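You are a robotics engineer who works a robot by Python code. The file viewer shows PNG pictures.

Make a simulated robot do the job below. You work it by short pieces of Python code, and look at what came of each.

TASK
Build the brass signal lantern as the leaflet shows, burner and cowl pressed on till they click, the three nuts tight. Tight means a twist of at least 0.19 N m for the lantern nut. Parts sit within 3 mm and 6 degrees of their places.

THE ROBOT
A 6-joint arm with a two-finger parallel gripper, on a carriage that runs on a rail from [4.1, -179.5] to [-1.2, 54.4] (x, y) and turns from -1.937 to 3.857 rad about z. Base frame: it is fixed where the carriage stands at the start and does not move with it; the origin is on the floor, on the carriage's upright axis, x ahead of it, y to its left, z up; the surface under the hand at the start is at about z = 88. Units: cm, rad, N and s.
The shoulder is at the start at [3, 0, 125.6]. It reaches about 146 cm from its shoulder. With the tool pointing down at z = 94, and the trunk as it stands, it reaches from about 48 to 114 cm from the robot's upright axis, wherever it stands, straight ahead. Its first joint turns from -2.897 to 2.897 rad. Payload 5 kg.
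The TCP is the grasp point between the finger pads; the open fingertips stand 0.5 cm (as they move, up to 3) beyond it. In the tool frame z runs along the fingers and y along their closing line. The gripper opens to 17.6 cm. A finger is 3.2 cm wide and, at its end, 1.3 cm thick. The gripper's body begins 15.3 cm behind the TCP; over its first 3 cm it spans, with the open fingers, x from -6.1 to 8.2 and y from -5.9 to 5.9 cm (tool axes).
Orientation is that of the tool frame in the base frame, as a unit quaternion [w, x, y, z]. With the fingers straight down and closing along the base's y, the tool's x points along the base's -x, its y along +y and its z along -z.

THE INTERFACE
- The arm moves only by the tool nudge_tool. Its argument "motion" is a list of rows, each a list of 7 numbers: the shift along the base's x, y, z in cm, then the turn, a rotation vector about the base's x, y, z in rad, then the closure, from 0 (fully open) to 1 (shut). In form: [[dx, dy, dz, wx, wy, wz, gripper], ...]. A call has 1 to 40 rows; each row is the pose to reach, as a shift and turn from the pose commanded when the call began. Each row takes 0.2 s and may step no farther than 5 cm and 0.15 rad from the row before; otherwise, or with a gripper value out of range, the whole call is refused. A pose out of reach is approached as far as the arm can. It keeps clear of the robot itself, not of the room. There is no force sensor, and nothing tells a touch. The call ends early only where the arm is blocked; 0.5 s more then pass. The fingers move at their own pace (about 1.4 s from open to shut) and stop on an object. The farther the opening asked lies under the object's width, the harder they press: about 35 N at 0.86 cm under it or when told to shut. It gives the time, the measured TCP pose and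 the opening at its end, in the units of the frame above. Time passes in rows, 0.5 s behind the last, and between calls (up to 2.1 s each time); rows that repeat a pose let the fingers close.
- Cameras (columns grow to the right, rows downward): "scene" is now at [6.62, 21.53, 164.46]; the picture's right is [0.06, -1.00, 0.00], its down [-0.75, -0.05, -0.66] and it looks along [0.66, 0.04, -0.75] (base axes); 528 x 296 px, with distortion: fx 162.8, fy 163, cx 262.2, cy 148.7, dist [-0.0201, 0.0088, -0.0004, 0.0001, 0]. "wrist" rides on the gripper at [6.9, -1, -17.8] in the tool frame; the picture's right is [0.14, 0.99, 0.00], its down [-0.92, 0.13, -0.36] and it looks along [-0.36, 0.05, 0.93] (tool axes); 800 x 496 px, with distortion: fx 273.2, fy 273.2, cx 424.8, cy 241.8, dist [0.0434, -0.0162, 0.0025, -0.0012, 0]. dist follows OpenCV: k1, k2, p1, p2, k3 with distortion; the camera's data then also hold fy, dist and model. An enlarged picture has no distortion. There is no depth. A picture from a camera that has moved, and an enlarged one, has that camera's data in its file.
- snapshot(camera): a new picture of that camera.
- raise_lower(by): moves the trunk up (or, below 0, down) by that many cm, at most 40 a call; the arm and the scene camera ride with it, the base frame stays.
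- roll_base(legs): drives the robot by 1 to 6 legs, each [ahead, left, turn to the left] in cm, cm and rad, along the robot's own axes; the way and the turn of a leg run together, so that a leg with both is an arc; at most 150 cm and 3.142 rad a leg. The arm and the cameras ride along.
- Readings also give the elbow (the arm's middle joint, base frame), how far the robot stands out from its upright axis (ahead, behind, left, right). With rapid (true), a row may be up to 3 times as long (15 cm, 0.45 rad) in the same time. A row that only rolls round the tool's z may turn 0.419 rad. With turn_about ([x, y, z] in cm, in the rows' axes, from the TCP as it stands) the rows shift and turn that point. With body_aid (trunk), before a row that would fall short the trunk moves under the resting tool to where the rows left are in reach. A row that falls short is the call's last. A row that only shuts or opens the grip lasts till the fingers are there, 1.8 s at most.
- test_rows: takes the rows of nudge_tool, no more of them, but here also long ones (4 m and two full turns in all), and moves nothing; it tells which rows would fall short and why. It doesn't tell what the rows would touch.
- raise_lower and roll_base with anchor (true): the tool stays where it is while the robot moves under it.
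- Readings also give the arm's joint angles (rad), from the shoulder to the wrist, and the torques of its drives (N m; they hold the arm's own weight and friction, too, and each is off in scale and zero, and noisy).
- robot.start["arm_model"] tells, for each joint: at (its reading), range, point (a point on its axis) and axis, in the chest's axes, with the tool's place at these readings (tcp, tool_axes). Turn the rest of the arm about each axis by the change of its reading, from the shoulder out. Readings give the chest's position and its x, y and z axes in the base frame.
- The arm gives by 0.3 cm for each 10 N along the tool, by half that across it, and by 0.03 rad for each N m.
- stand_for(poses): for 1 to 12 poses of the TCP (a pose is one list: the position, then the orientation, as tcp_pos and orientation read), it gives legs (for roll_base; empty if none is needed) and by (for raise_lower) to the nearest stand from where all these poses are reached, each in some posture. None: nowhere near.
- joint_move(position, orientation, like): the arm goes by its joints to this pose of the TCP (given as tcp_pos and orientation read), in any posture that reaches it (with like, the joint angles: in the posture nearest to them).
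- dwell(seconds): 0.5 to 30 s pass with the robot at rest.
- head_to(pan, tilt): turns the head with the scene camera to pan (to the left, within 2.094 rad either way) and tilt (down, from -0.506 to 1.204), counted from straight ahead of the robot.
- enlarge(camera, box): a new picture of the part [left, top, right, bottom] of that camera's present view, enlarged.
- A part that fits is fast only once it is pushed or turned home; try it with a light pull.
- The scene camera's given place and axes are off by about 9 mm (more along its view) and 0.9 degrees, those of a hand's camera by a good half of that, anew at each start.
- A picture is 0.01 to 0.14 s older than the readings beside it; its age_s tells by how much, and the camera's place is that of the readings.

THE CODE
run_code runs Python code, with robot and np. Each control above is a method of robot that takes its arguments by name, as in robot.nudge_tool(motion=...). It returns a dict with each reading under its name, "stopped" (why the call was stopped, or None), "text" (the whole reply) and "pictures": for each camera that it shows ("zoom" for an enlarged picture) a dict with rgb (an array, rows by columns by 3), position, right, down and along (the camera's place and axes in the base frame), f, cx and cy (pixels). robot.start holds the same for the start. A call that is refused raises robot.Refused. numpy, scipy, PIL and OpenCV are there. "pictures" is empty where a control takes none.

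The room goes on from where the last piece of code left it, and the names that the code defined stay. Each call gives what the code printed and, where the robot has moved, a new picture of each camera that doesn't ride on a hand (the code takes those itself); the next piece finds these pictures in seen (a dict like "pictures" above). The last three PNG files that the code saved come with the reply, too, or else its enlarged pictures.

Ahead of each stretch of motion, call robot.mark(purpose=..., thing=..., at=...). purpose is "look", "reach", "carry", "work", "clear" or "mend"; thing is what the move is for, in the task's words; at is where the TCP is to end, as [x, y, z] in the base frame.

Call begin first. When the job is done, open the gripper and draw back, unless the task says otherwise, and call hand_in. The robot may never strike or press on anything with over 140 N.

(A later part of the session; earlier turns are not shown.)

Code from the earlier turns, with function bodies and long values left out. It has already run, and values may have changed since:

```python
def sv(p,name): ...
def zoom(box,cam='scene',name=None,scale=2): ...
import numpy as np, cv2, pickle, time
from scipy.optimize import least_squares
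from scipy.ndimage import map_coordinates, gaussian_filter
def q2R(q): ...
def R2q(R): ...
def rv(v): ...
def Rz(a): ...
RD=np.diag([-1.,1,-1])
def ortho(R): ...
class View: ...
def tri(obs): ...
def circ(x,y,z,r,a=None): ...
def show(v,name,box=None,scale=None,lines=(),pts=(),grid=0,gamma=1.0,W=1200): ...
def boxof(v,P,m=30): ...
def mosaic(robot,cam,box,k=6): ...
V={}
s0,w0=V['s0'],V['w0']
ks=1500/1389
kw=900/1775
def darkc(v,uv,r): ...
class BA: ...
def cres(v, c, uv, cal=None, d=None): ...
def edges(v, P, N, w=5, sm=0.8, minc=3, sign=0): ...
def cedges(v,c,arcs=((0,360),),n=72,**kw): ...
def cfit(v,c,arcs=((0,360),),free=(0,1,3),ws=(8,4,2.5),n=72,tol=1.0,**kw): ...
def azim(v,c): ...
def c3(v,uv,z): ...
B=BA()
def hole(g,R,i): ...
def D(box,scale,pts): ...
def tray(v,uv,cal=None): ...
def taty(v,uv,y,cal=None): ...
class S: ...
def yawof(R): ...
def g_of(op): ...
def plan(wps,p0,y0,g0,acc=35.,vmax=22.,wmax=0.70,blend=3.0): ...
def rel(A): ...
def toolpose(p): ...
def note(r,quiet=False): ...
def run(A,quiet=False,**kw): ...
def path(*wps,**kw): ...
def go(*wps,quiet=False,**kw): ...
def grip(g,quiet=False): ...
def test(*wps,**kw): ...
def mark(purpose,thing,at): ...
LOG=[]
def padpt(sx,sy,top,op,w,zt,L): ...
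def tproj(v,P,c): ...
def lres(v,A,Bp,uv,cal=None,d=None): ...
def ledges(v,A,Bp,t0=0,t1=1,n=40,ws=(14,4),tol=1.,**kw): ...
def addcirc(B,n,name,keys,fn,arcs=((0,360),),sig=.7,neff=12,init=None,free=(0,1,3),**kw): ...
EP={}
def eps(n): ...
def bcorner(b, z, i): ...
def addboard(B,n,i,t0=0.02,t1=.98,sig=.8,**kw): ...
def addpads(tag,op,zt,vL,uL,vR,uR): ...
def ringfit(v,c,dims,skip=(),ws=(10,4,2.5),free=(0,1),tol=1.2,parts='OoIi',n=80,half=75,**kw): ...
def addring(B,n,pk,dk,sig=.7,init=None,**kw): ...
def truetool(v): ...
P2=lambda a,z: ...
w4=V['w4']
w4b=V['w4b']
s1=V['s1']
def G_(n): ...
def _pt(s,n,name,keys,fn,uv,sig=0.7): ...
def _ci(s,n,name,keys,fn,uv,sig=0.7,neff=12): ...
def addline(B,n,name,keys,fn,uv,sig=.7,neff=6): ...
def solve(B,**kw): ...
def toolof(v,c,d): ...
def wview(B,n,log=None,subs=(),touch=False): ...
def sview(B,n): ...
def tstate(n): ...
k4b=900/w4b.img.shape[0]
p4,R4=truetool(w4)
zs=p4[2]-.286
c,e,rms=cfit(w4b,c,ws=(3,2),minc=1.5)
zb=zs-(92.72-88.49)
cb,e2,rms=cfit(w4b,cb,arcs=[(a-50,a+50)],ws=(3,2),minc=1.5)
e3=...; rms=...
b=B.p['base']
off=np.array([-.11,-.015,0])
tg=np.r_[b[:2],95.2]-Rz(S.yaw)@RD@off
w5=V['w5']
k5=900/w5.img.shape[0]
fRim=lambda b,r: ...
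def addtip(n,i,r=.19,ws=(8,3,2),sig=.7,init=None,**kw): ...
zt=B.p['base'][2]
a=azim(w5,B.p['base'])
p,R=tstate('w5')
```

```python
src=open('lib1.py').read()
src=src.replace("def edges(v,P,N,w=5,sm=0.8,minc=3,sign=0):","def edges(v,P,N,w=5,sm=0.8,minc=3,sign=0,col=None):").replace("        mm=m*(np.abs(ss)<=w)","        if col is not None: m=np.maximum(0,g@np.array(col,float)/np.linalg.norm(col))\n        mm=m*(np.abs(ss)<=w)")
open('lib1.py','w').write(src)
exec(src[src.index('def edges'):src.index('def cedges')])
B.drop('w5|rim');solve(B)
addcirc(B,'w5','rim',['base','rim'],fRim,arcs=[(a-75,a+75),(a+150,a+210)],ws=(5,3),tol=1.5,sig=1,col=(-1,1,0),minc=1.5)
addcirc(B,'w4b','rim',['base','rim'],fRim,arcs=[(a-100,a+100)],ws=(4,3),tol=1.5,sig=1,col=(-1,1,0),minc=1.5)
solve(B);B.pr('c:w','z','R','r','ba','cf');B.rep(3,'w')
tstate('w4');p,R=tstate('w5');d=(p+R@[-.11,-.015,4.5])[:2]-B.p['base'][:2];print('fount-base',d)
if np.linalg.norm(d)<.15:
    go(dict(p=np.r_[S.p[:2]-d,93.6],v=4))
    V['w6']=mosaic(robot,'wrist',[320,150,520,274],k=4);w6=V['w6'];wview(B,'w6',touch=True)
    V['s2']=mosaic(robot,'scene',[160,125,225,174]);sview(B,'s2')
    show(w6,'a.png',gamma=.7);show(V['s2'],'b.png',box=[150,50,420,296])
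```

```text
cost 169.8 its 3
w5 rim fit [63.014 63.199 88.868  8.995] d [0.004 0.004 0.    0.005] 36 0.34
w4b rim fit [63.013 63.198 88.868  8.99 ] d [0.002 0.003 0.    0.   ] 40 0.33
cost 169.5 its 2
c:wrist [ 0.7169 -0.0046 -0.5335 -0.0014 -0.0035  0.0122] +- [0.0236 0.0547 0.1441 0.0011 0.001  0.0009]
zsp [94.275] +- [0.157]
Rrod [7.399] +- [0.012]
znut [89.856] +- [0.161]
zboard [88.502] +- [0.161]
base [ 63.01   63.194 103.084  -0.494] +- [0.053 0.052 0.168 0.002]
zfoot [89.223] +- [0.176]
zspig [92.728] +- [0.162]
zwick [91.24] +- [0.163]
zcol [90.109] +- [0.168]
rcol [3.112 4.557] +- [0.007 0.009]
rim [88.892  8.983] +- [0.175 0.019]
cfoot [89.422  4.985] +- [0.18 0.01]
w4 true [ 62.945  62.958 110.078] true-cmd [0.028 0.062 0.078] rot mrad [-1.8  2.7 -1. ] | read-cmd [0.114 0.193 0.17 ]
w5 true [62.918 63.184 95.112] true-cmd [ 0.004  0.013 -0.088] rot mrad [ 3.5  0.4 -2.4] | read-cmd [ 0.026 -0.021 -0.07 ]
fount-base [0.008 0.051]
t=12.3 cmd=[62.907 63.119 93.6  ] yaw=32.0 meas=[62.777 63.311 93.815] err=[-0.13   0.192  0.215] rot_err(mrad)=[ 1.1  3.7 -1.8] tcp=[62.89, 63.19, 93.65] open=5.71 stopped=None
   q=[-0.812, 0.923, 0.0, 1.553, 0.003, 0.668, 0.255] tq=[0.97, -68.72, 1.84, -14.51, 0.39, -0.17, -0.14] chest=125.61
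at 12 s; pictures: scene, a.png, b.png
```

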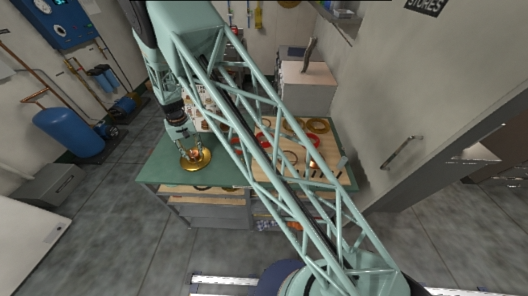

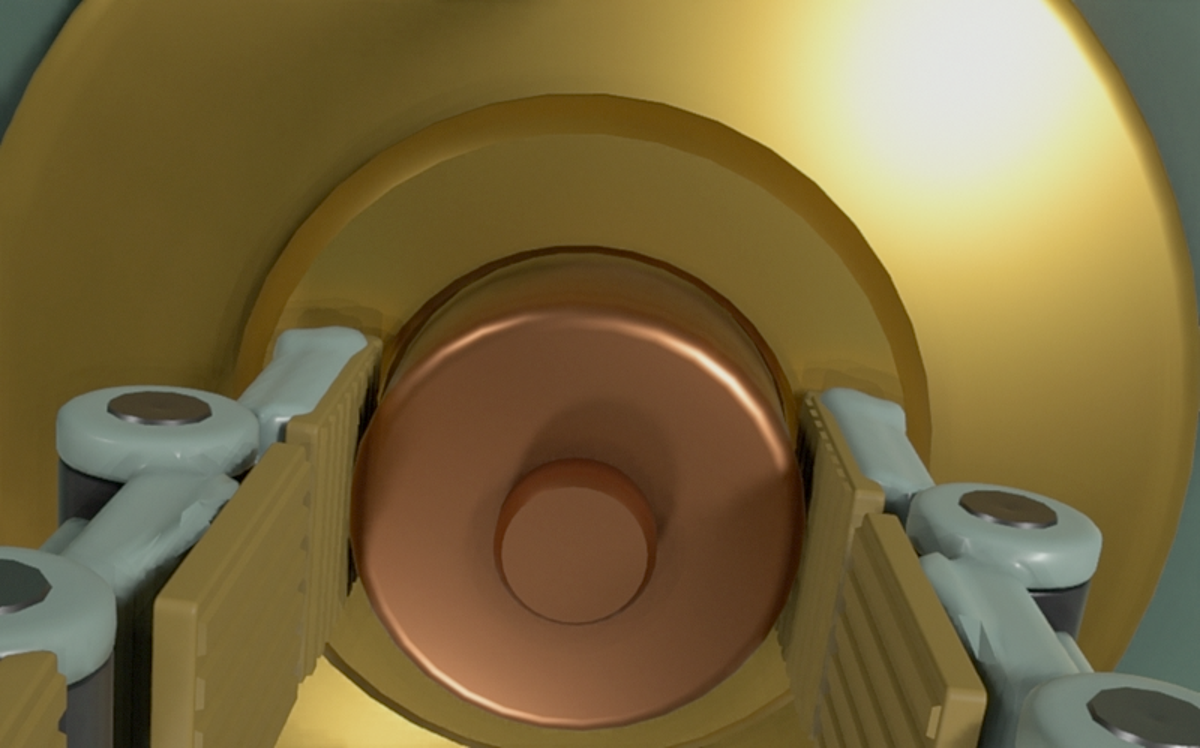

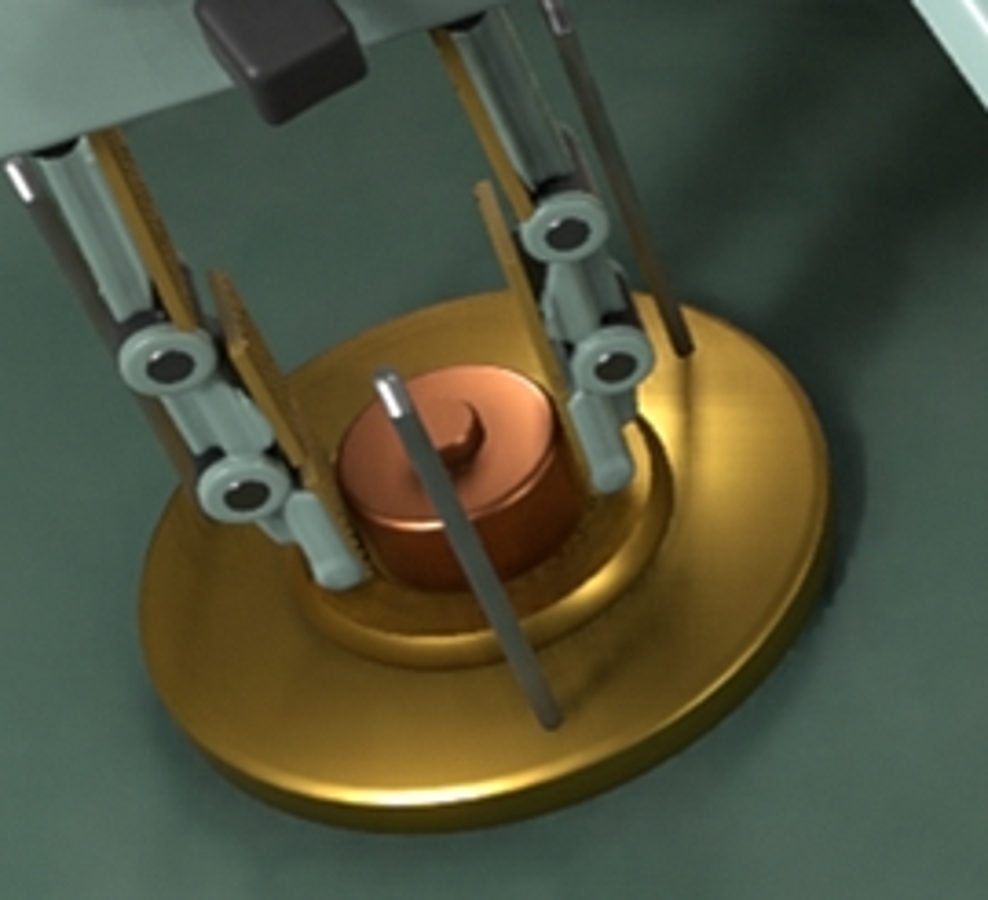

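```python
a=azim(w6,B.p['base'])
addcirc(B,'w6','colO',['base','zcol','rcol'],lambda b,z,r:[b[0],b[1],z[0],r[1]],arcs=[(a-60,a+60)],ws=(12,4,2.5),minc=2)
addcirc(B,'w6','cfoot',['base','cfoot'],fRim,arcs=[(a-60,a+60)],ws=(12,4,2.5),sig=1)
solve(B);tstate('w6')
addcirc(B,'w6','rim',['base','rim'],fRim,arcs=[(a-90,a-40),(a+40,a+90)],ws=(6,3),tol=1.5,sig=1,col=(-1,1,0),minc=1.5,free=(3,))
solve(B);tstate('w6')
def profile(v,uv,xy,zs):
    uv=np.array(uv,float); return np.array([np.linalg.norm(v.atz(uv,z)[:,:2]-np.array(xy[:2]),axis=1) for z in zs])
vb=V['w1B']; xy=B.p['burner']; zs=np.arange(87.4,91.9,.2)
pts={'skirt':(160,460),'cuplow':(194,490),'band':(237,510),'rim near':(329,560),'rim far':(914,440),'rim in far':(893,450),'rim in near':(353,570),'floor far':(755,430),'side':(690,240)}
print(list(pts)); print(np.c_[zs,profile(vb,D([0,50],2.5,list(pts.values())),xy,zs)])
print(B.p['zwick'])
# bench height from the board's side and the bench corner
print(tri([(s0,np.array([2,495])/ks),(s0,np.array([2,495])/ks)]) if 0 else '', tri([(s0,(np.array([1461,552])+.5)/ks),(w0,D([0,0],kw,(86,16)))]),tri([(s0,(np.array([1277,81])+.5)/ks),(w0,D([0,0],kw,(20,833)))]))
```

```text
w6 colO fit [62.895 63.363 90.109  4.586] d [-0.115  0.169  0.     0.029] 23 0.25
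w6 cfoot fit [62.862 63.333 89.422  4.984] d [-0.148  0.139  0.    -0.001] 23 0.38
cost 177.7 its 3
w6 true [62.904 63.187 93.719] true-cmd [-0.002  0.068  0.119] rot mrad [ 0.5  2.4 -2.8] | read-cmd [-0.017  0.071  0.05 ]
w6 rim fit [62.993 63.211 88.884  9.   ] d [0.    0.    0.    0.014] 7 0.13
cost 178.4 its 2
w6 true [62.906 63.188 93.692] true-cmd [-0.001  0.068  0.092] rot mrad [ 0.6  2.3 -2.8] | read-cmd [-0.017  0.071  0.05 ]
['skirt', 'cuplow', 'band', 'rim near', 'rim far', 'rim in far', 'rim in near', 'floor far', 'side']
[[87.4    1.431  1.233  1.063  1.311  4.819  4.677  1.452  3.482  2.869]
 [87.6    1.539  1.315  1.105  1.236  4.653  4.51   1.357  3.324  2.761]
 [87.8    1.651  1.407  1.163  1.175  4.487  4.345  1.274  3.167  2.657]
 [88.     1.767  1.506  1.235  1.13   4.322  4.179  1.203  3.01   2.558]
 [88.2    1.886  1.611  1.318  1.103  4.157  4.015  1.148  2.855  2.465]
 [88.4    2.007  1.721  1.411  1.095  3.993  3.85   1.11   2.7    2.379]
 [88.6    2.131  1.836  1.512  1.108  3.829  3.687  1.091  2.546  2.299]
 [88.8    2.256  1.953  1.619  1.14   3.667  3.524  1.093  2.393  2.228]
 [89.     2.382  2.073  1.731  1.19   3.505  3.361  1.115  2.243  2.166]
 [89.2    2.509  2.196  1.847  1.255  3.344  3.2    1.157  2.094  2.114]
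 [89.4    2.638  2.321  1.967  1.334  3.184  3.04   1.215  1.947  2.072]
 [89.6    2.767  2.447  2.09   1.423  3.025  2.881  1.288  1.804  2.041]
 [89.8    2.897  2.575  2.215  1.522  2.868  2.723  1.374  1.664  2.022]
 [90.     3.028  2.704  2.342  1.629  2.713  2.567  1.47   1.529  2.014]
 [90.2    3.159  2.833  2.471  1.741  2.56   2.413  1.574  1.401  2.018]
 [90.4    3.291  2.964  2.601  1.859  2.409  2.261  1.685  1.28   2.035]
 [90.6    3.423  3.096  2.732  1.981  2.261  2.113  1.802  1.17   2.063]
 [90.8    3.556  3.228  2.864  2.106  2.117  1.968  1.923  1.074  2.102]
 [91.     3.689  3.361  2.998  2.234  1.977  1.827  2.048  0.995  2.152]
 [91.2    3.822  3.495  3.132  2.364  1.843  1.692  2.177  0.939  2.212]
 [91.4    3.956  3.629  3.267  2.496  1.715  1.565  2.307  0.91   2.28 ]
 [91.6    4.09   3.763  3.402  2.63   1.595  1.446  2.44   0.909  2.358]
 [91.8    4.224  3.898  3.538  2.766  1.486  1.338  2.575  0.938  2.442]]
[91.241]
 (array([ 49.013, -28.408,  87.665]), [0.016, 0.016]) (array([110.216, -26.888,  87.723]), [0.03, 0.03])
at 12 s; pictures: none, as the robot has not moved
```

```python
mark('clear','fount',np.r_[S.p[:2],108])
grip(g_of(7.0),quiet=True)
xy=B.p['burner']
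A=path(dict(p=np.r_[S.p[:2],109],b=2.5),dict(p=[61.5,47,109],b=6),dict(p=np.r_[xy,100],b=5),dict(p=np.r_[xy,91.75],g=g_of(6.2),v=12))
k=int(np.argmax(A[:,2]>107.5))+1
print(len(A),k)
LOGN=len(LOG)
# one flowing call; the mark covers the way to the next grasp
mark('reach','burner',np.r_[xy,91.75])
run(A)
V['w7']=mosaic(robot,'wrist',[350,190,500,290],k=5);w7=V['w7'];wview(B,'w7')
show(w7,'a.png',gamma=.7,lines=[circ(*xy,90.8,2.1),circ(*xy,91.24,.3)]);sv(S.w,'w.png')
V['s3']=mosaic(robot,'scene',[160,125,248,174]);sview(B,'s3');b=B.p['base']
show(V['s3'],'b.png',lines=[circ(b[0],b[1],B.p['zfoot'][0]+4.23,.88),circ(b[0],b[1],B.p['zfoot'][0]+3.23,2.88)])
```

```text
18 6
t=17.3 cmd=[60.489 36.161 91.75 ] yaw=32.0 meas=[60.491 36.135 91.903] err=[ 0.002 -0.025  0.153] rot_err(mrad)=[-0.3 -0.8  1.4] tcp=[60.47, 36.26, 91.94] open=6.74 stopped=None
   q=[-0.564, 0.782, 0.0, 2.04, -0.003, 0.318, 0.009] tq=[1.81, -53.28, 2.44, -8.11, -0.1, 0.51, -0.17] chest=125.61
at 17 s; pictures: scene, a.png, w.png, b.png
```

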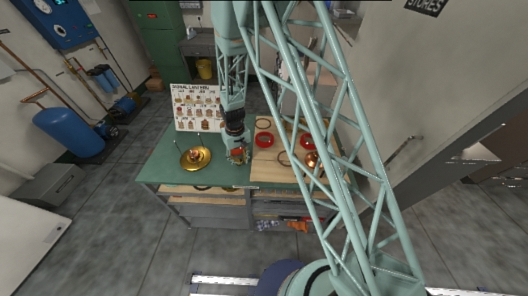

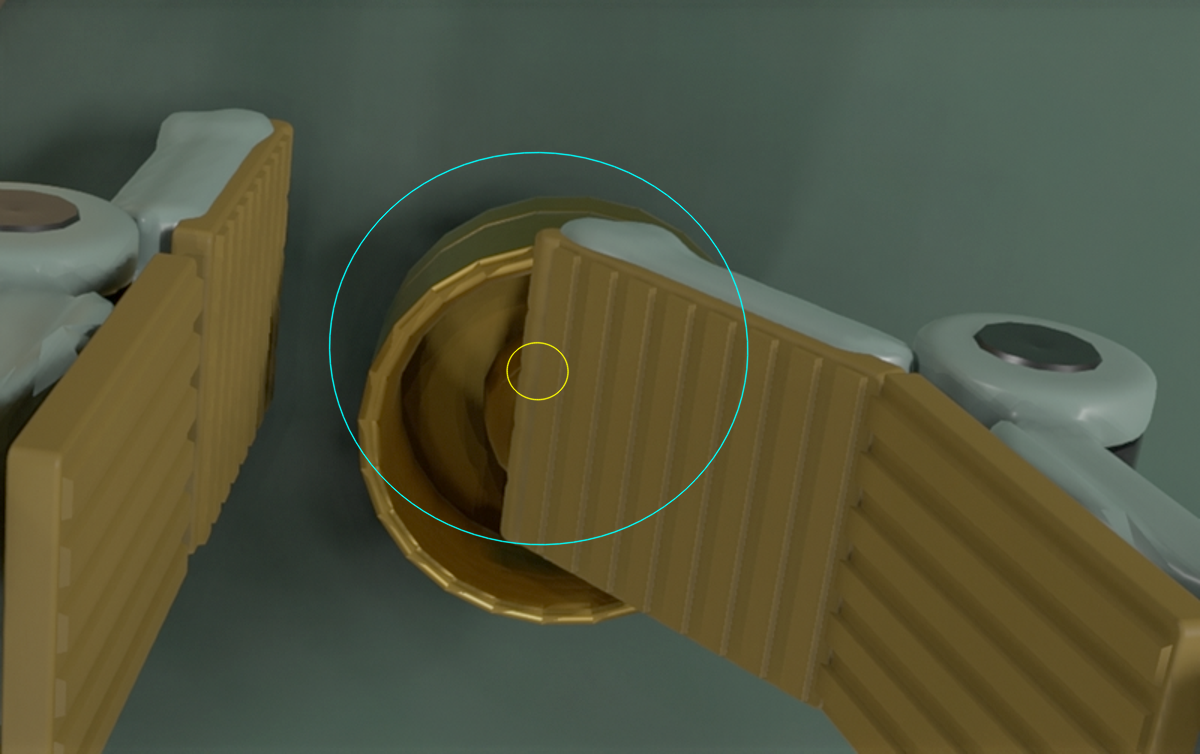

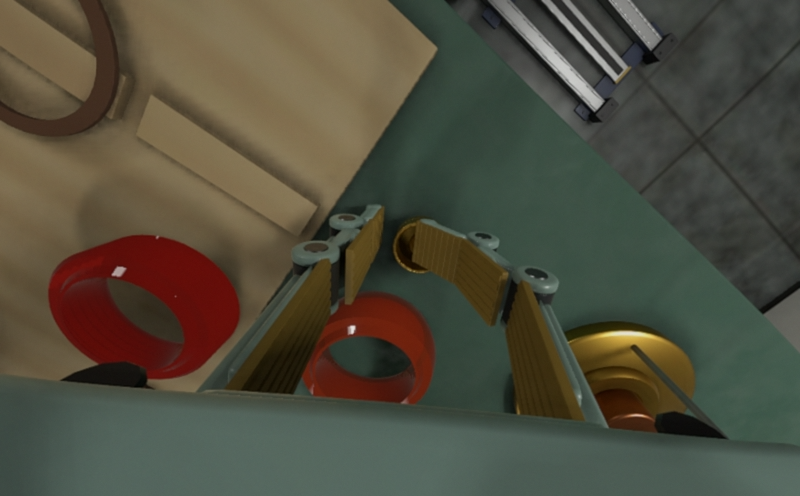

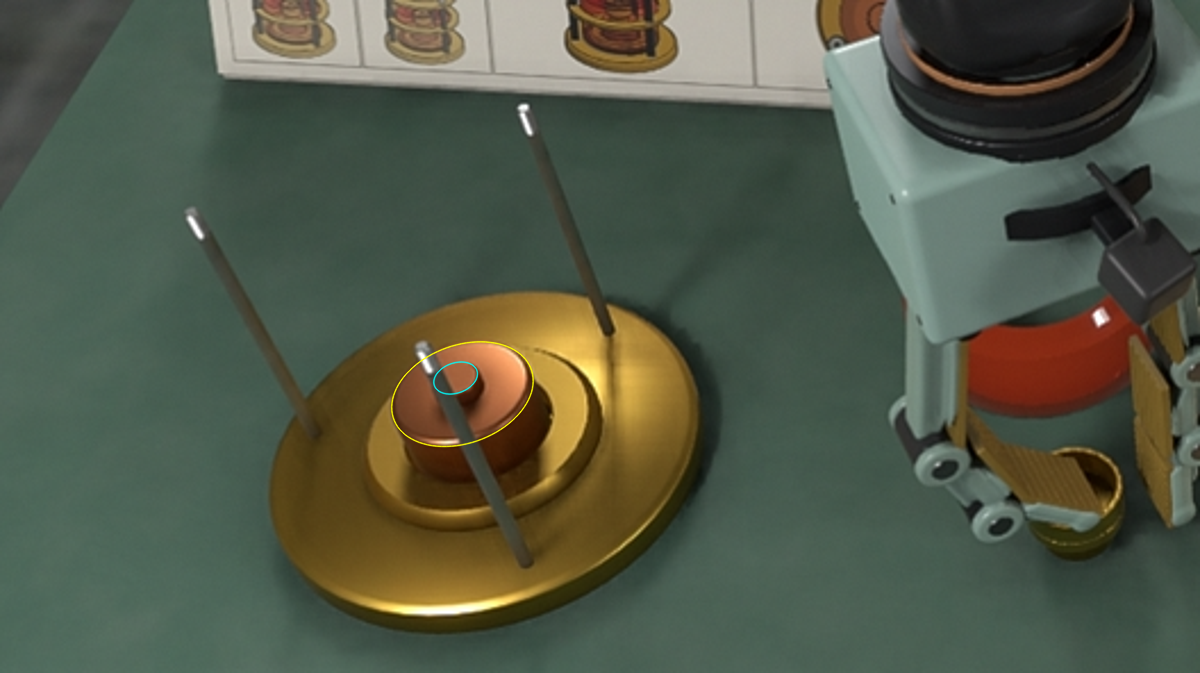

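```python
print(np.c_[A[:,:3],17.61*(1-A[:,4])])
V['s3b']=mosaic(robot,'scene',[200,135,288,184]);sview(B,'s3b')
show(V['s3b'],'a.png',box=[130,40,380,220],lines=[circ(*xy,90.8,2.1),circ(*xy,87.7,1.6)],gamma=.8)
print(taty(w7,D([0,0],1.5,[(292,125),(275,400),(215,235),(193,555)]),-3.13))
c=c3(w7,D([0,0],1.5,[(360,430),(450,277),(555,623),(420,567),(520,247)]),90.8);print(c)
```

```text
[[ 62.907  63.119  94.253   7.   ]
 [ 62.907  63.119  96.213   7.   ]
 [ 62.907  63.119  99.48    7.   ]
 [ 62.907  63.119 103.491   7.   ]
 [ 62.907  63.119 106.371   7.   ]
 [ 62.853  62.501 108.37    7.   ]
 [ 62.679  60.512 109.      7.   ]
 [ 62.427  57.621 109.      7.   ]
 [ 62.073  53.57  109.      7.   ]
 [ 61.703  49.362 108.624   7.   ]
 [ 61.347  45.392 107.185   7.   ]
 [ 61.026  41.915 104.778   7.   ]
 [ 60.744  38.891 102.247   6.998]
 [ 60.555  36.866  99.435   6.888]
 [ 60.492  36.192  96.679   6.675]
 [ 60.489  36.161  94.33    6.45 ]
 [ 60.489  36.161  92.403   6.263]
 [ 60.489  36.161  91.75    6.2  ]]
[[ 0.865 -3.13   5.554]
 [-2.8   -3.13   5.896]
 [ 1.153 -3.13   0.169]
 [-2.111 -3.13   0.009]]
[61.029 36.958 90.8    2.102]
at 17 s; pictures: a.png
```

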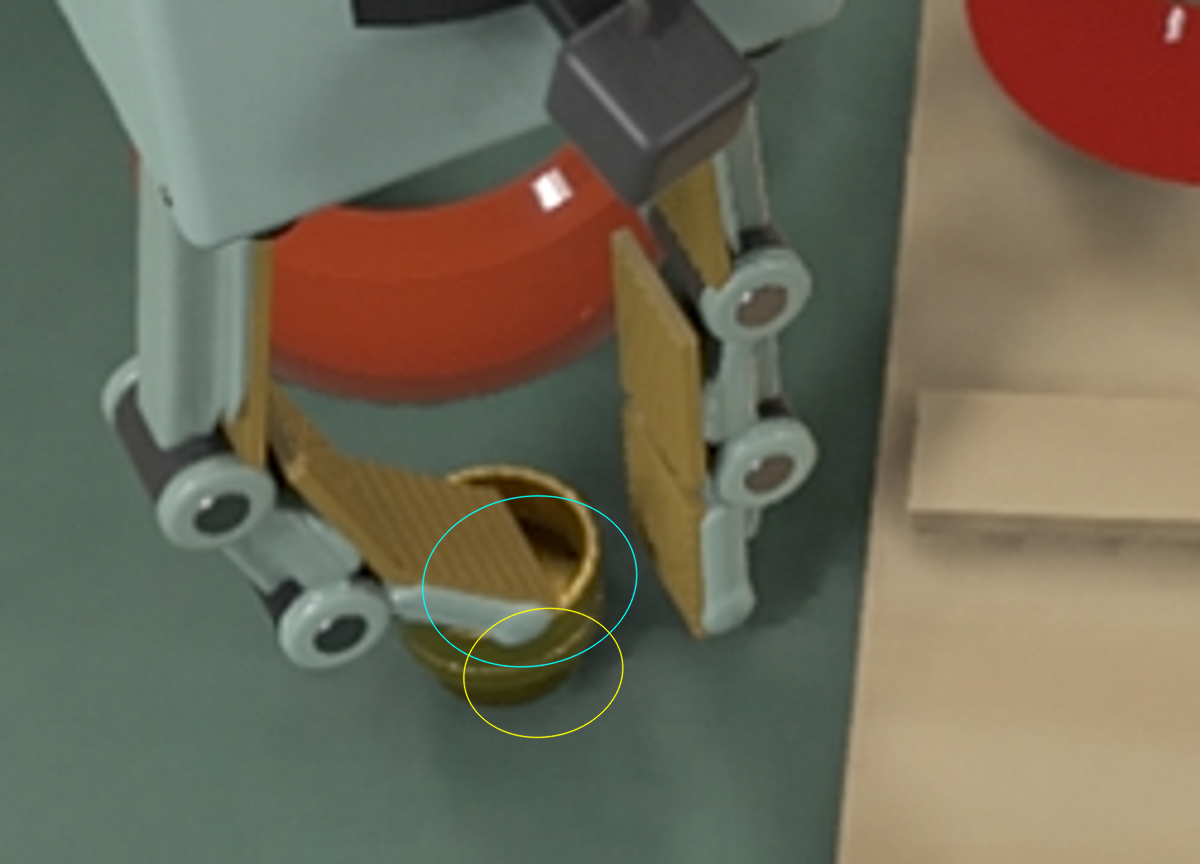

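```python
yt=Rz(S.yaw)@[0,1,0]
p1=S.p-1.9*yt+[0,0,2.3]; p2=np.r_[(S.p-1.2*yt)[:2]+[.3,.4],97.0]
mark('mend','burner',p2)
go(dict(p=p1,v=6,b=1),dict(p=p2,v=8))
V['w8']=mosaic(robot,'wrist',[350,170,500,290],k=4);w8=V['w8'];wview(B,'w8')
show(w8,'a.png',gamma=.7,lines=[circ(61.03,36.96,90.8,2.1)]);sv(S.w,'w.png')
```

```text
t=19.0 cmd=[61.425 35.543 97.   ] yaw=32.0 meas=[61.423 35.52  97.073] err=[-0.002 -0.023  0.073] rot_err(mrad)=[-4.  -3.8 -0.4] tcp=[61.4, 35.59, 97.03] open=6.29 stopped=None
   q=[-0.55, 0.712, 0.0, 2.025, -0.007, 0.405, -0.002] tq=[-0.23, -54.15, 1.56, -10.57, 0.22, -0.16, -0.02] chest=125.61
at 19 s; pictures: scene, a.png, w.png
```

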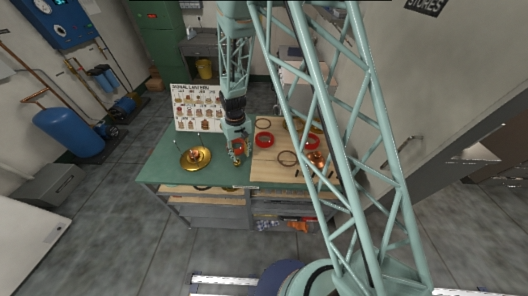

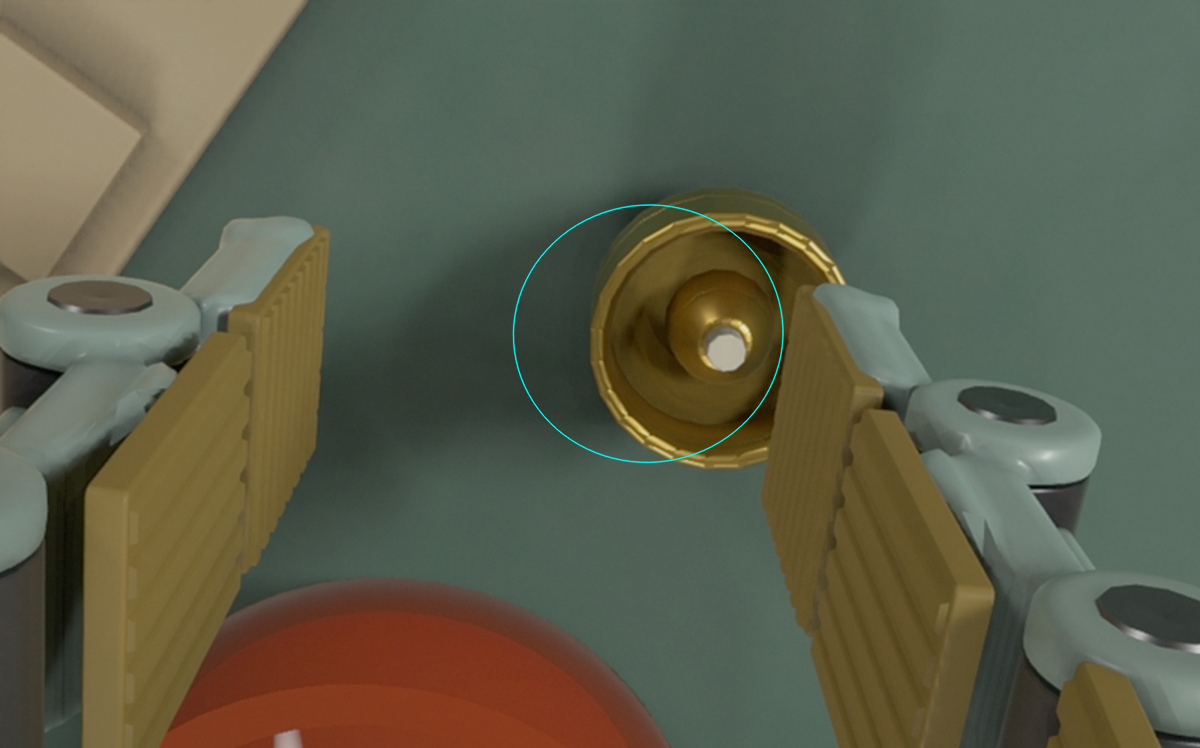

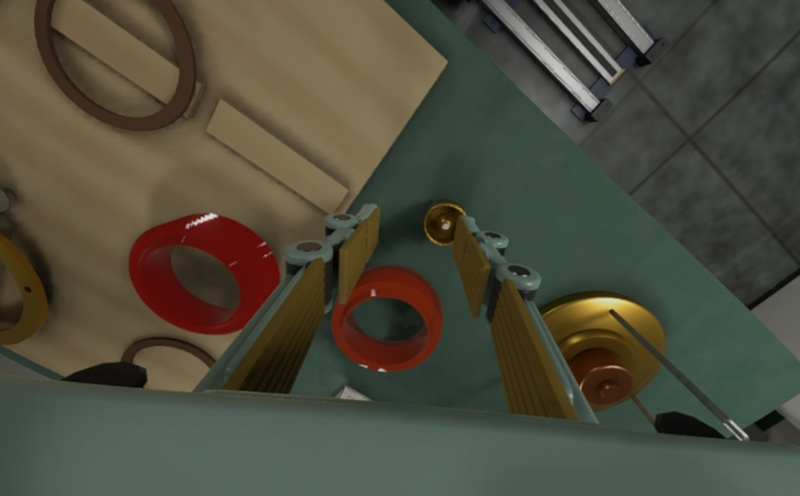

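```python
solve(B,verbose=False)
c=c3(w8,D([0,0],1.5,[(591,340),(720,213),(718,469),(628,432),(815,250)]),90.8);print(c)
c,e,rms=cfit(w8,c,arcs=[(-110,60)],ws=(3,2));print(c,rms,len(e))
wk=w8.atz(D([0,0],1.5,(726,350)),91.24);print(wk)
p,R=tstate('w8')
print(taty(w8,D([0,0],1.5,[(329,233),(316,447),(253,312)]),-3.145));print(taty(w8,D([0,0],1.5,[(799,292),(762,500),(857,388)]),3.145))
V['s4']=mosaic(robot,'scene',[200,135,288,184]);sview(B,'s4')
show(V['s4'],'a.png',box=[100,40,380,220],lines=[circ(*c),circ(c[0],c[1],87.7,1.6)],gamma=.8)
```

```text
[60.36  37.991 90.8    2.07 ]
[60.326 37.99  90.8    2.089] 0.41289601475034343 34
[60.299 37.964 91.24 ]
w8 true [61.407 35.564 97.039] true-cmd [-0.018  0.021  0.039] rot mrad [-3.3 -3.1  0.2] | read-cmd [-0.025  0.047  0.03 ]
[[ 1.478 -3.145  3.048]
 [-1.651 -3.145  3.214]
 [ 1.987 -3.145 -2.263]]
[[ 1.481  3.145  2.958]
 [-1.574  3.145  2.982]
 [ 1.822  3.145 -1.879]]
at 19 s; pictures: a.png
```

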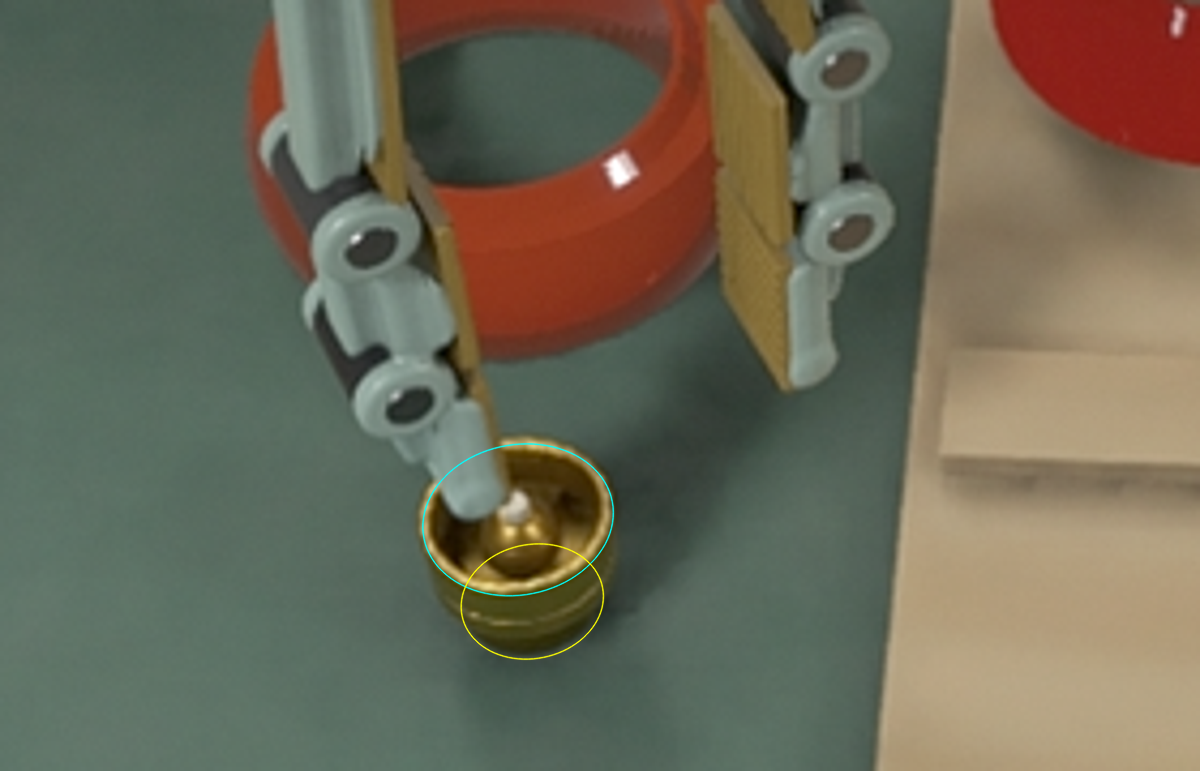

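```python
src=open('lib2.py').read()
src=src.replace("abs(d[3])*sc[3],abs(d[4])*25)","abs(d[3])*sc[3])").replace("    pts=[];vl=[]; prev=Q[0]","    pts=[];vl=[];gl=[]; prev=Q[0]")
src=src.replace("pts.append(prev+(e-prev)*t); vl.append(vs[i])","pts.append(prev+(e-prev)*t); vl.append(vs[i]); gl.append(Q[i+1][4])").replace("vl.append(min(vc,vs[i]*(1-t)+vs[i+1]*t))","vl.append(min(vc,vs[i]*(1-t)+vs[i+1]*t)); gl.append(Q[i+1][4])")
src=src.replace("pts.append(Q[-1]); vl.append(0);","pts.append(Q[-1]); vl.append(0); gl.append(Q[-1][4]);")
src=src.replace("    return np.stack([np.interp(tt,T,pts[:,k]) for k in range(5)],1)","    return np.stack([np.interp(tt,T,pts[:,k]) for k in range(4)]+[np.array(gl)[np.clip(np.searchsorted(T,tt),0,len(gl)-1)]],1)")
open('lib2.py','w').write(src); exec(src[src.index('def plan'):src.index('def rel')])
xy=np.array([60.33,37.98])
mark('reach','burner',np.r_[xy,91.75])
A=path(dict(p=np.r_[xy,96.7],g=g_of(7.4),v=6,b=.8),dict(p=np.r_[xy,91.75],v=6));print(A)
run(A)
V['w9']=mosaic(robot,'wrist',[350,190,500,290],k=5);w9=V['w9'];wview(B,'w9');solve(B,verbose=False)
show(w9,'a.png',gamma=.7,lines=[circ(*xy,90.8,2.1),circ(*xy,91.24,.3)])
```

```text
[[61.207 36.029 96.94   0.559  0.58 ]
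 [60.779 36.981 96.823  0.559  0.58 ]
 [60.391 37.844 96.459  0.559  0.58 ]
 [60.33  37.98  95.437  0.559  0.58 ]
 [60.33  37.98  94.387  0.559  0.58 ]
 [60.33  37.98  93.336  0.559  0.58 ]
 [60.33  37.98  92.286  0.559  0.58 ]
 [60.33  37.98  91.75   0.559  0.58 ]]
t=21.0 cmd=[60.33 37.98 91.75] yaw=32.0 meas=[60.171 37.956 91.737] err=[-0.159 -0.024 -0.013] rot_err(mrad)=[-2.5  0.3 -0.5] tcp=[60.22, 38.09, 91.71] open=7.37 stopped=None
   q=[-0.588, 0.791, 0.0, 2.021, -0.009, 0.33, 0.038] tq=[0.22, -56.36, 1.47, -8.68, 0.09, 0.01, 0.02] chest=125.61
at 21 s; pictures: scene, a.png
```

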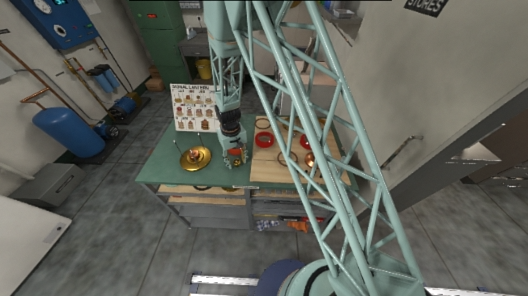

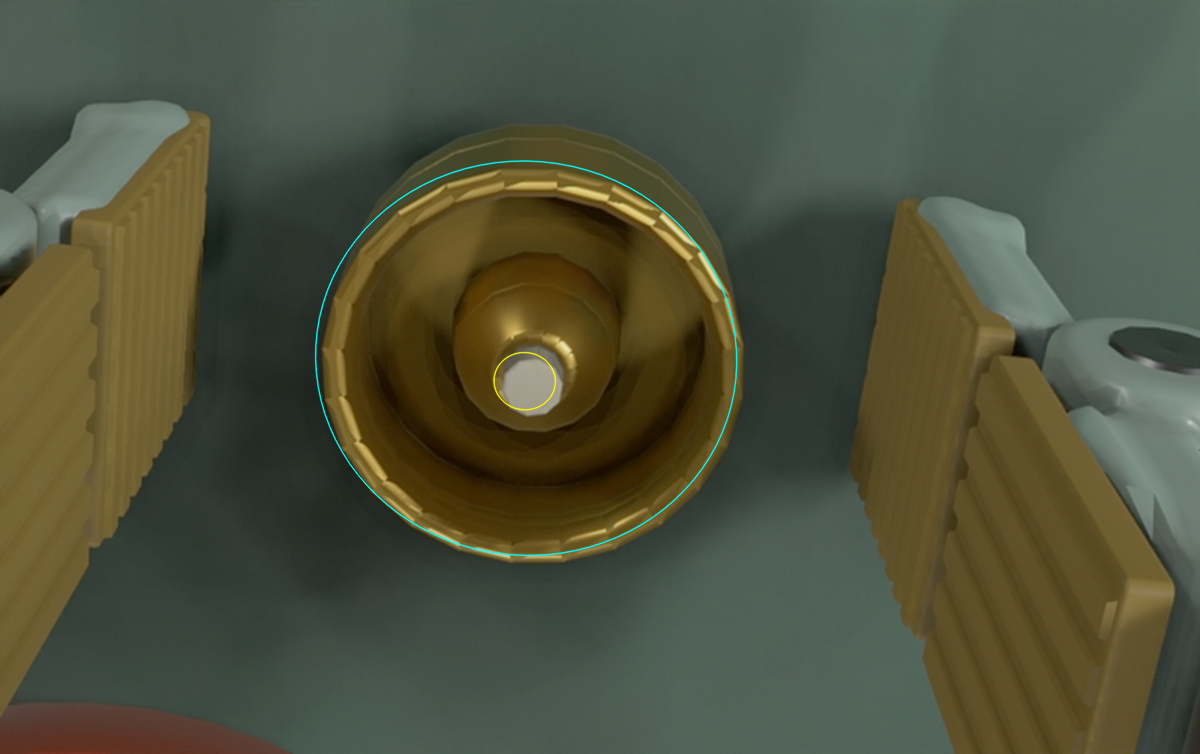

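```python
grip(g_of(3.1))
b=B.p['base'];off=np.array([-.1,0,0])
tg=np.r_[b[:2],98.4]-Rz(S.yaw)@RD@off
mark('carry','burner',np.r_[tg[:2],96.5])
go(dict(p=S.p+[0,0,7],b=4),dict(p=[61.5,48,110.5],b=6),dict(p=np.r_[tg[:2],110.5],b=3),dict(p=tg,v=10))
V['w10']=mosaic(robot,'wrist',[290,70,550,300],k=4);w10=V['w10'];wview(B,'w10');solve(B,verbose=False)
show(w10,'a.png',grid=100,lines=[circ(b[0],b[1],B.p['zcol'][0],B.p['rcol'][1]),circ(b[0],b[1],92.35,2.88)],pts=[[hole(b,B.p['Rrod'],i) for i in range(3)]],gamma=.7)
```

```text
t=21.7 cmd=[60.33 37.98 91.75] yaw=32.0 meas=[60.168 37.944 91.696] err=[-0.162 -0.036 -0.054] rot_err(mrad)=[-2.5  0.5 -0.6] tcp=[60.21, 38.08, 91.67] open=4.13 stopped=None
   q=[-0.588, 0.791, 0.0, 2.023, -0.009, 0.33, 0.038] tq=[0.23, -57.52, 1.91, -9.47, 0.34, -0.03, -0.06] chest=125.61
t=25.8 cmd=[62.907 63.156 98.4  ] yaw=32.0 meas=[62.867 63.348 98.452] err=[-0.04   0.191  0.052] rot_err(mrad)=[-1.6  0.2  0.7] tcp=[62.83, 63.33, 98.35] open=4.13 stopped=None
   q=[-0.813, 0.873, 0.0, 1.545, -0.005, 0.726, 0.26] tq=[-0.1, -67.1, 2.53, -15.87, 0.12, 0.15, 0.04] chest=125.61
at 26 s; pictures: scene, a.png
```

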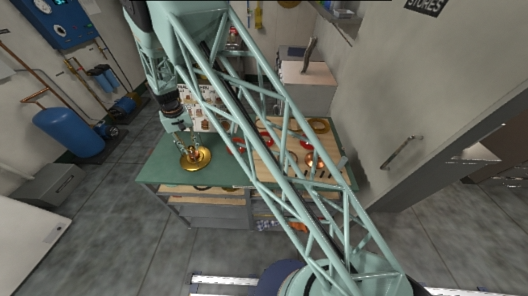

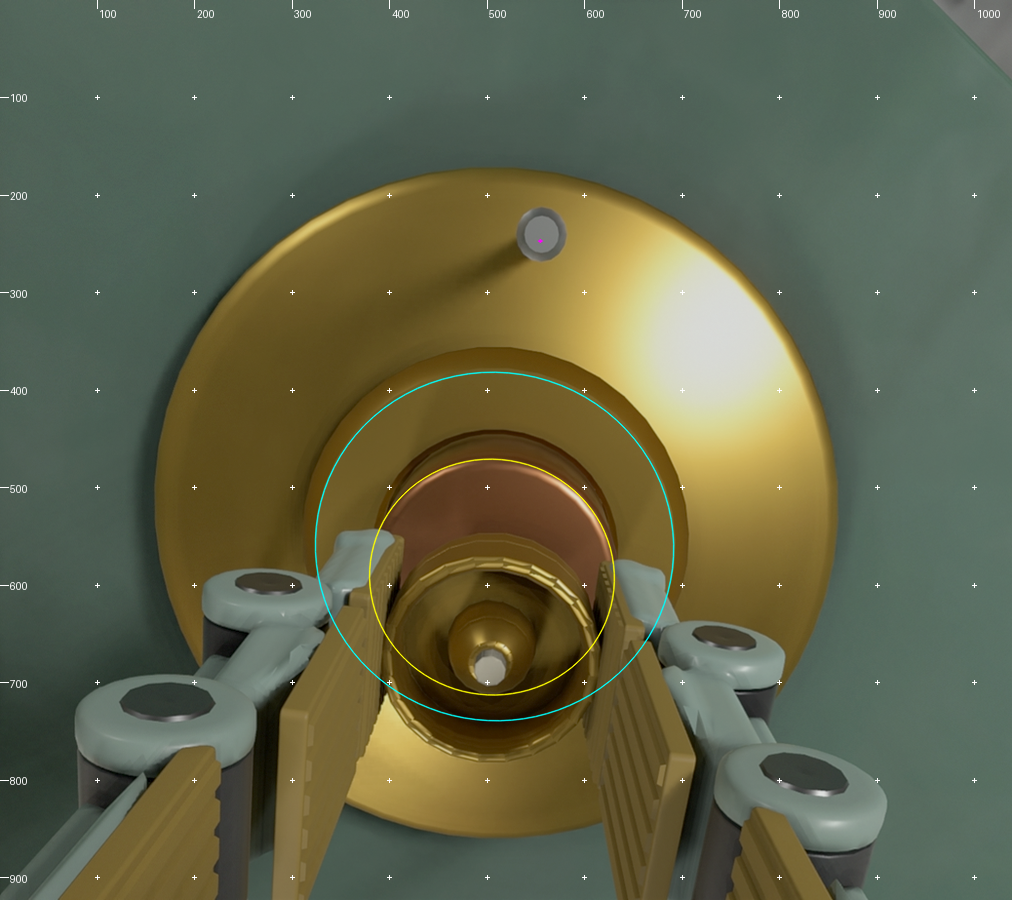

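```python
lib=r'''
def lsolve(B,keys,**kw):
    fx=set(B.fixed); B.fixed=set(B.p)-set(keys); sd=dict(getattr(B,'sd',{}))
    try: solve(B,verbose=False,**kw)
    finally: B.fixed=fx; sd.update(B.sd); B.sd=sd
fRim=lambda b,r:[b[0],b[1],r[0],r[1]]
fColO=lambda b,z,r:[b[0],b[1],z[0],r[1]]
def addc(B,n,name,keys,fn,arcs,w,sig=.7,neff=12,tol=1.5,n_=90,**kw):
    """edges near the predicted circle; outliers dropped against a free fit"""
    v=V[n]; c0=np.array(fn(*[B.p[k] for k in keys]),float); e=cedges(v,c0,arcs,n_,w=w,**kw)
    if len(e)<6: print(n,name,'too few',len(e)); return
    f=lambda x:np.r_[cres(v,c0+[x[0],x[1],0,x[2]],e),x[:2]/.5,x[2]/.05]
    x=least_squares(f,np.zeros(3),loss='cauchy',f_scale=.7).x; k=np.abs(f(x)[:len(e)])<tol; 
    print(f'  {n} {name}: {k.sum()}/{len(e)} shift {x}')
    if k.sum()>=6: B.ci(n,name,keys,fn,e[k],sig,neff); EP.setdefault(n,{})[name]=e[k]
def tipfit(v,t,r=.197,w=10,**kw):
    """finds the flat end of a rod near the 3D point t by matching two concentric edges"""
    best=None; a=np.linspace(0,2*np.pi,40,endpoint=False); u0=v.proj(t); 
    ui=v.proj(circ(*t,r*.82,a)); uo=v.proj(circ(*t,r*1.18,a)); g=v.img.astype(np.float32).mean(2)
    for dx in np.arange(-w,w+.1,1.):
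        for dy in np.arange(-w,w+.1,1.):
            gi=map_coordinates(g,[ui[:,1]+dy,ui[:,0]+dx],order=1); go_=map_coordinates(g,[uo[:,1]+dy,uo[:,0]+dx],order=1)
            s=np.sqrt(np.abs(gi-go_)).mean()-.25*gi.std()
            if best is None or s>best[0]: best=(s,dx,dy)
    c=np.r_[v.atz(u0+best[1:],t[2]),r]
    return cfit(v,c,ws=(2.,1.5),n=40,free=(0,1),minc=1.5,**kw)
def addtip(n,i,w=10,sig=.7):
    v=V[n];t=hole(B.p['base'],B.p['Rrod'],i); c,e,rms=tipfit(v,t,w=w); print(f'  {n} tip{i}: shift',c[:2]-t[:2],len(e),round(rms,2))
    if len(e)>20: B.pt(n,'tip%d'%i,['base','Rrod'],lambda g,R:hole(g,R,i),v.proj(c[:3]),sig); EP.setdefault(n,{})['tip%d'%i]=e
    return c
def intool(n,P):
    p,R=truetool(V[n]); return R.T@(np.asarray(P)[:3]-p)
'''
open('lib6.py','w').write(lib); exec(lib)
a=azim(w10,B.p['base'])
addtip('w10',2,12);addc(B,'w10','rim',['base','rim'],fRim,[(a-95,a+95),(a+160,a+200)],8,sig=1,col=(-1,1,0),minc=1.5);lsolve(B,['d:w10'])
addc(B,'w10','colO',['base','zcol','rcol'],fColO,[(a-70,a+70)],3,minc=2);addc(B,'w10','cfoot',['base','cfoot'],fRim,[(a-75,a+75)],3,sig=1)
solve(B);p,R=tstate('w10');B.rep(2.5,'w10')
p9,_=tstate('w9')
k10=900/w10.img.shape[0]
zw=p[2]-(91.71-91.24)
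cw,e,rms=cfit(w10,np.r_[w10.atz(D([0,0],k10,(490,670)),zw),.28],ws=(3,2));print('wick',cw,intool('w10',cw),rms)
cr,e2,rms=cfit(w10,np.r_[cw[:2],zw-.44,2.09],arcs=[(a+130,a+230)],ws=(4,2.5),free=(0,1));print('rim',cr,intool('w10',cr),rms)
cl,e3,rms=cfit(w10,np.r_[cw[:2],zw-2.2,2.09],arcs=[(a-50,a+50)],ws=(4,2.5),free=(0,1));print('cup low',cl,intool('w10',cl),rms)
print('base',B.p['base'])
V['s5']=mosaic(robot,'scene',[160,125,248,174]);sview(B,'s5')
show(w10,'a.png',pts=eps('w10')+[e,e2,e3],gamma=.7)
show(V['s5'],'b.png',box=[130,70,300,220],lines=[circ(*cr),circ(cw[0],cw[1],zw-3.54,1.6),circ(b[0],b[1],93.45,.88)])
```

```text
w10 tip2: shift [-0.065 -0.034] 40 0.15
  w10 rim: 57/57 shift [-0.092 -0.046  0.007]
  w10 colO: 31/35 shift [0.002 0.002 0.005]
  w10 cfoot: 36/36 shift [0.008 0.    0.005]
cost 193.3 its 2
w10 true [62.922 63.33  98.374] true-cmd [ 0.015  0.173 -0.026] rot mrad [-1.8 -2.5  0.6] | read-cmd [-0.077  0.174 -0.05 ]
w9 true [60.226 38.026 91.728] true-cmd [-0.104  0.046 -0.022] rot mrad [-2.6 -0.6  0.2] | read-cmd [-0.11  0.11 -0.04]
wick [63.043 63.39  97.904  0.293] [-0.134 -0.011  0.47 ] 0.23457366316828626
rim [63.069 63.403 97.464  2.09 ] [-0.163 -0.014  0.91 ] 0.3131865748918317
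cup low [63.029 63.38  95.704  2.09 ] [-0.114 -0.006  2.67 ] 0.26786458184055717
base [ 62.976  63.201 103.096  -0.493]
at 26 s; pictures: a.png, b.png
```

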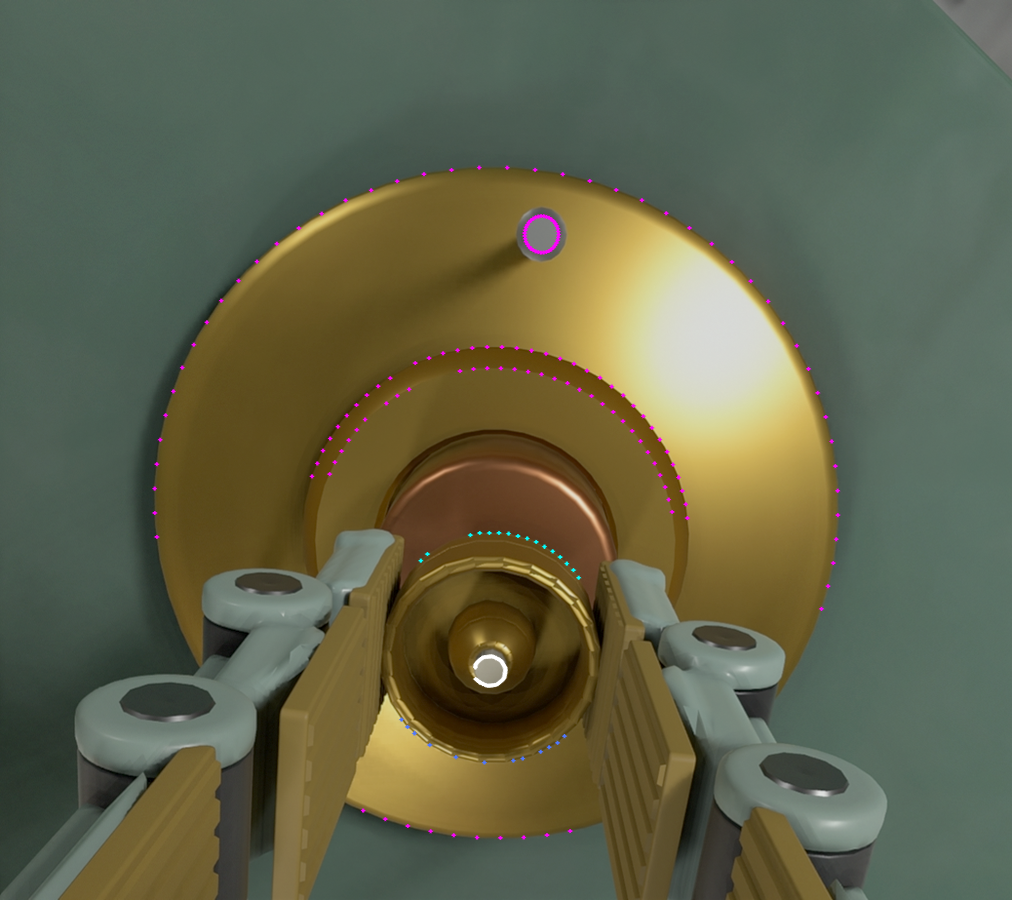

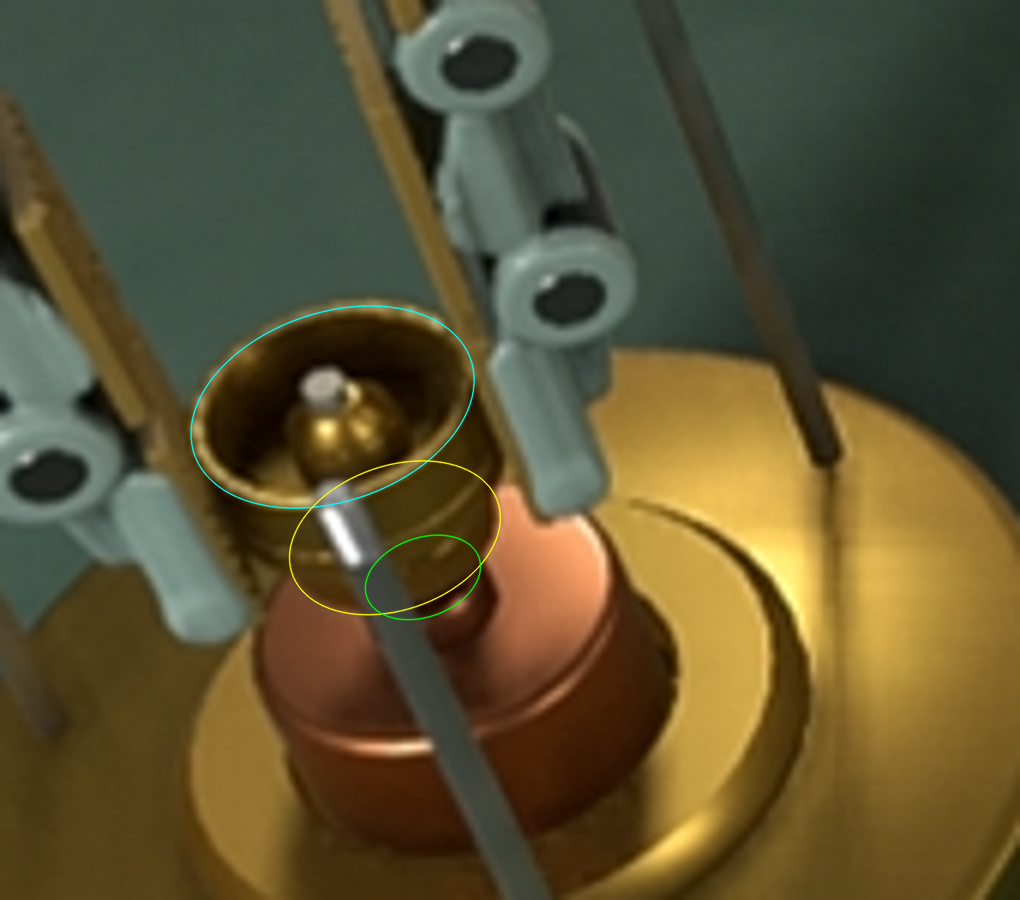

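```python
def look(n,box,k=4,**kw):
    V[n]=mosaic(robot,'wrist',box,k=k); wview(B,n,**kw); lsolve(B,['d:'+n]); return V[n]
def locb(n,tips=(2,),rimarcs=((-95,95),(160,200)),col=True):
    a=azim(V[n],B.p['base'])
    for i in tips: addtip(n,i,14)
    addc(B,n,'rim',['base','rim'],fRim,[(a+x,a+y) for x,y in rimarcs],8,sig=1,col=(-1,1,0),minc=1.5);lsolve(B,['d:'+n])
    if col: addc(B,n,'colO',['base','zcol','rcol'],fColO,[(a-70,a+70)],3,minc=2);addc(B,n,'cfoot',['base','cfoot'],fRim,[(a-75,a+75)],3,sig=1)
    lsolve(B,['d:'+n]);B.rep(2.5,n+'|');return tstate(n)
go(dict(p=S.p+[-.065,-.17,-.7],v=3))
w11=look('w11',[290,70,550,300]);p,R=locb('w11')
print('burner-base',(p+R@[-.13,-.01,4.0])[:2]-B.p['base'][:2])
```

```text
t=26.6 cmd=[62.842 62.986 97.7  ] yaw=32.0 meas=[62.852 63.036 97.775] err=[0.009 0.049 0.075] rot_err(mrad)=[-3.7 -2.1 -0.1] tcp=[62.82, 63.06, 97.66] open=4.13 stopped=None
   q=[-0.813, 0.878, 0.0, 1.552, -0.003, 0.714, 0.258] tq=[-0.25, -66.65, 1.33, -15.31, 0.1, 0.03, 0.07] chest=125.61
  w11 tip2: shift [-0.043 -0.039] 40 0.1
  w11 rim: 57/57 shift [-0.053 -0.073 -0.01 ]
  w11 colO: 32/35 shift [ 0.    -0.001  0.002]
  w11 cfoot: 37/37 shift [ 0.004 -0.004  0.002]
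w11 true [62.877 63.093 97.727] true-cmd [0.035 0.107 0.027] rot mrad [-1.8 -2.5  0.8] | read-cmd [-0.022  0.074 -0.04 ]
burner-base [ 0.027 -0.054]
at 27 s; pictures: scene, 160_zoom.png, 161_zoom.png, 162_zoom.png
```

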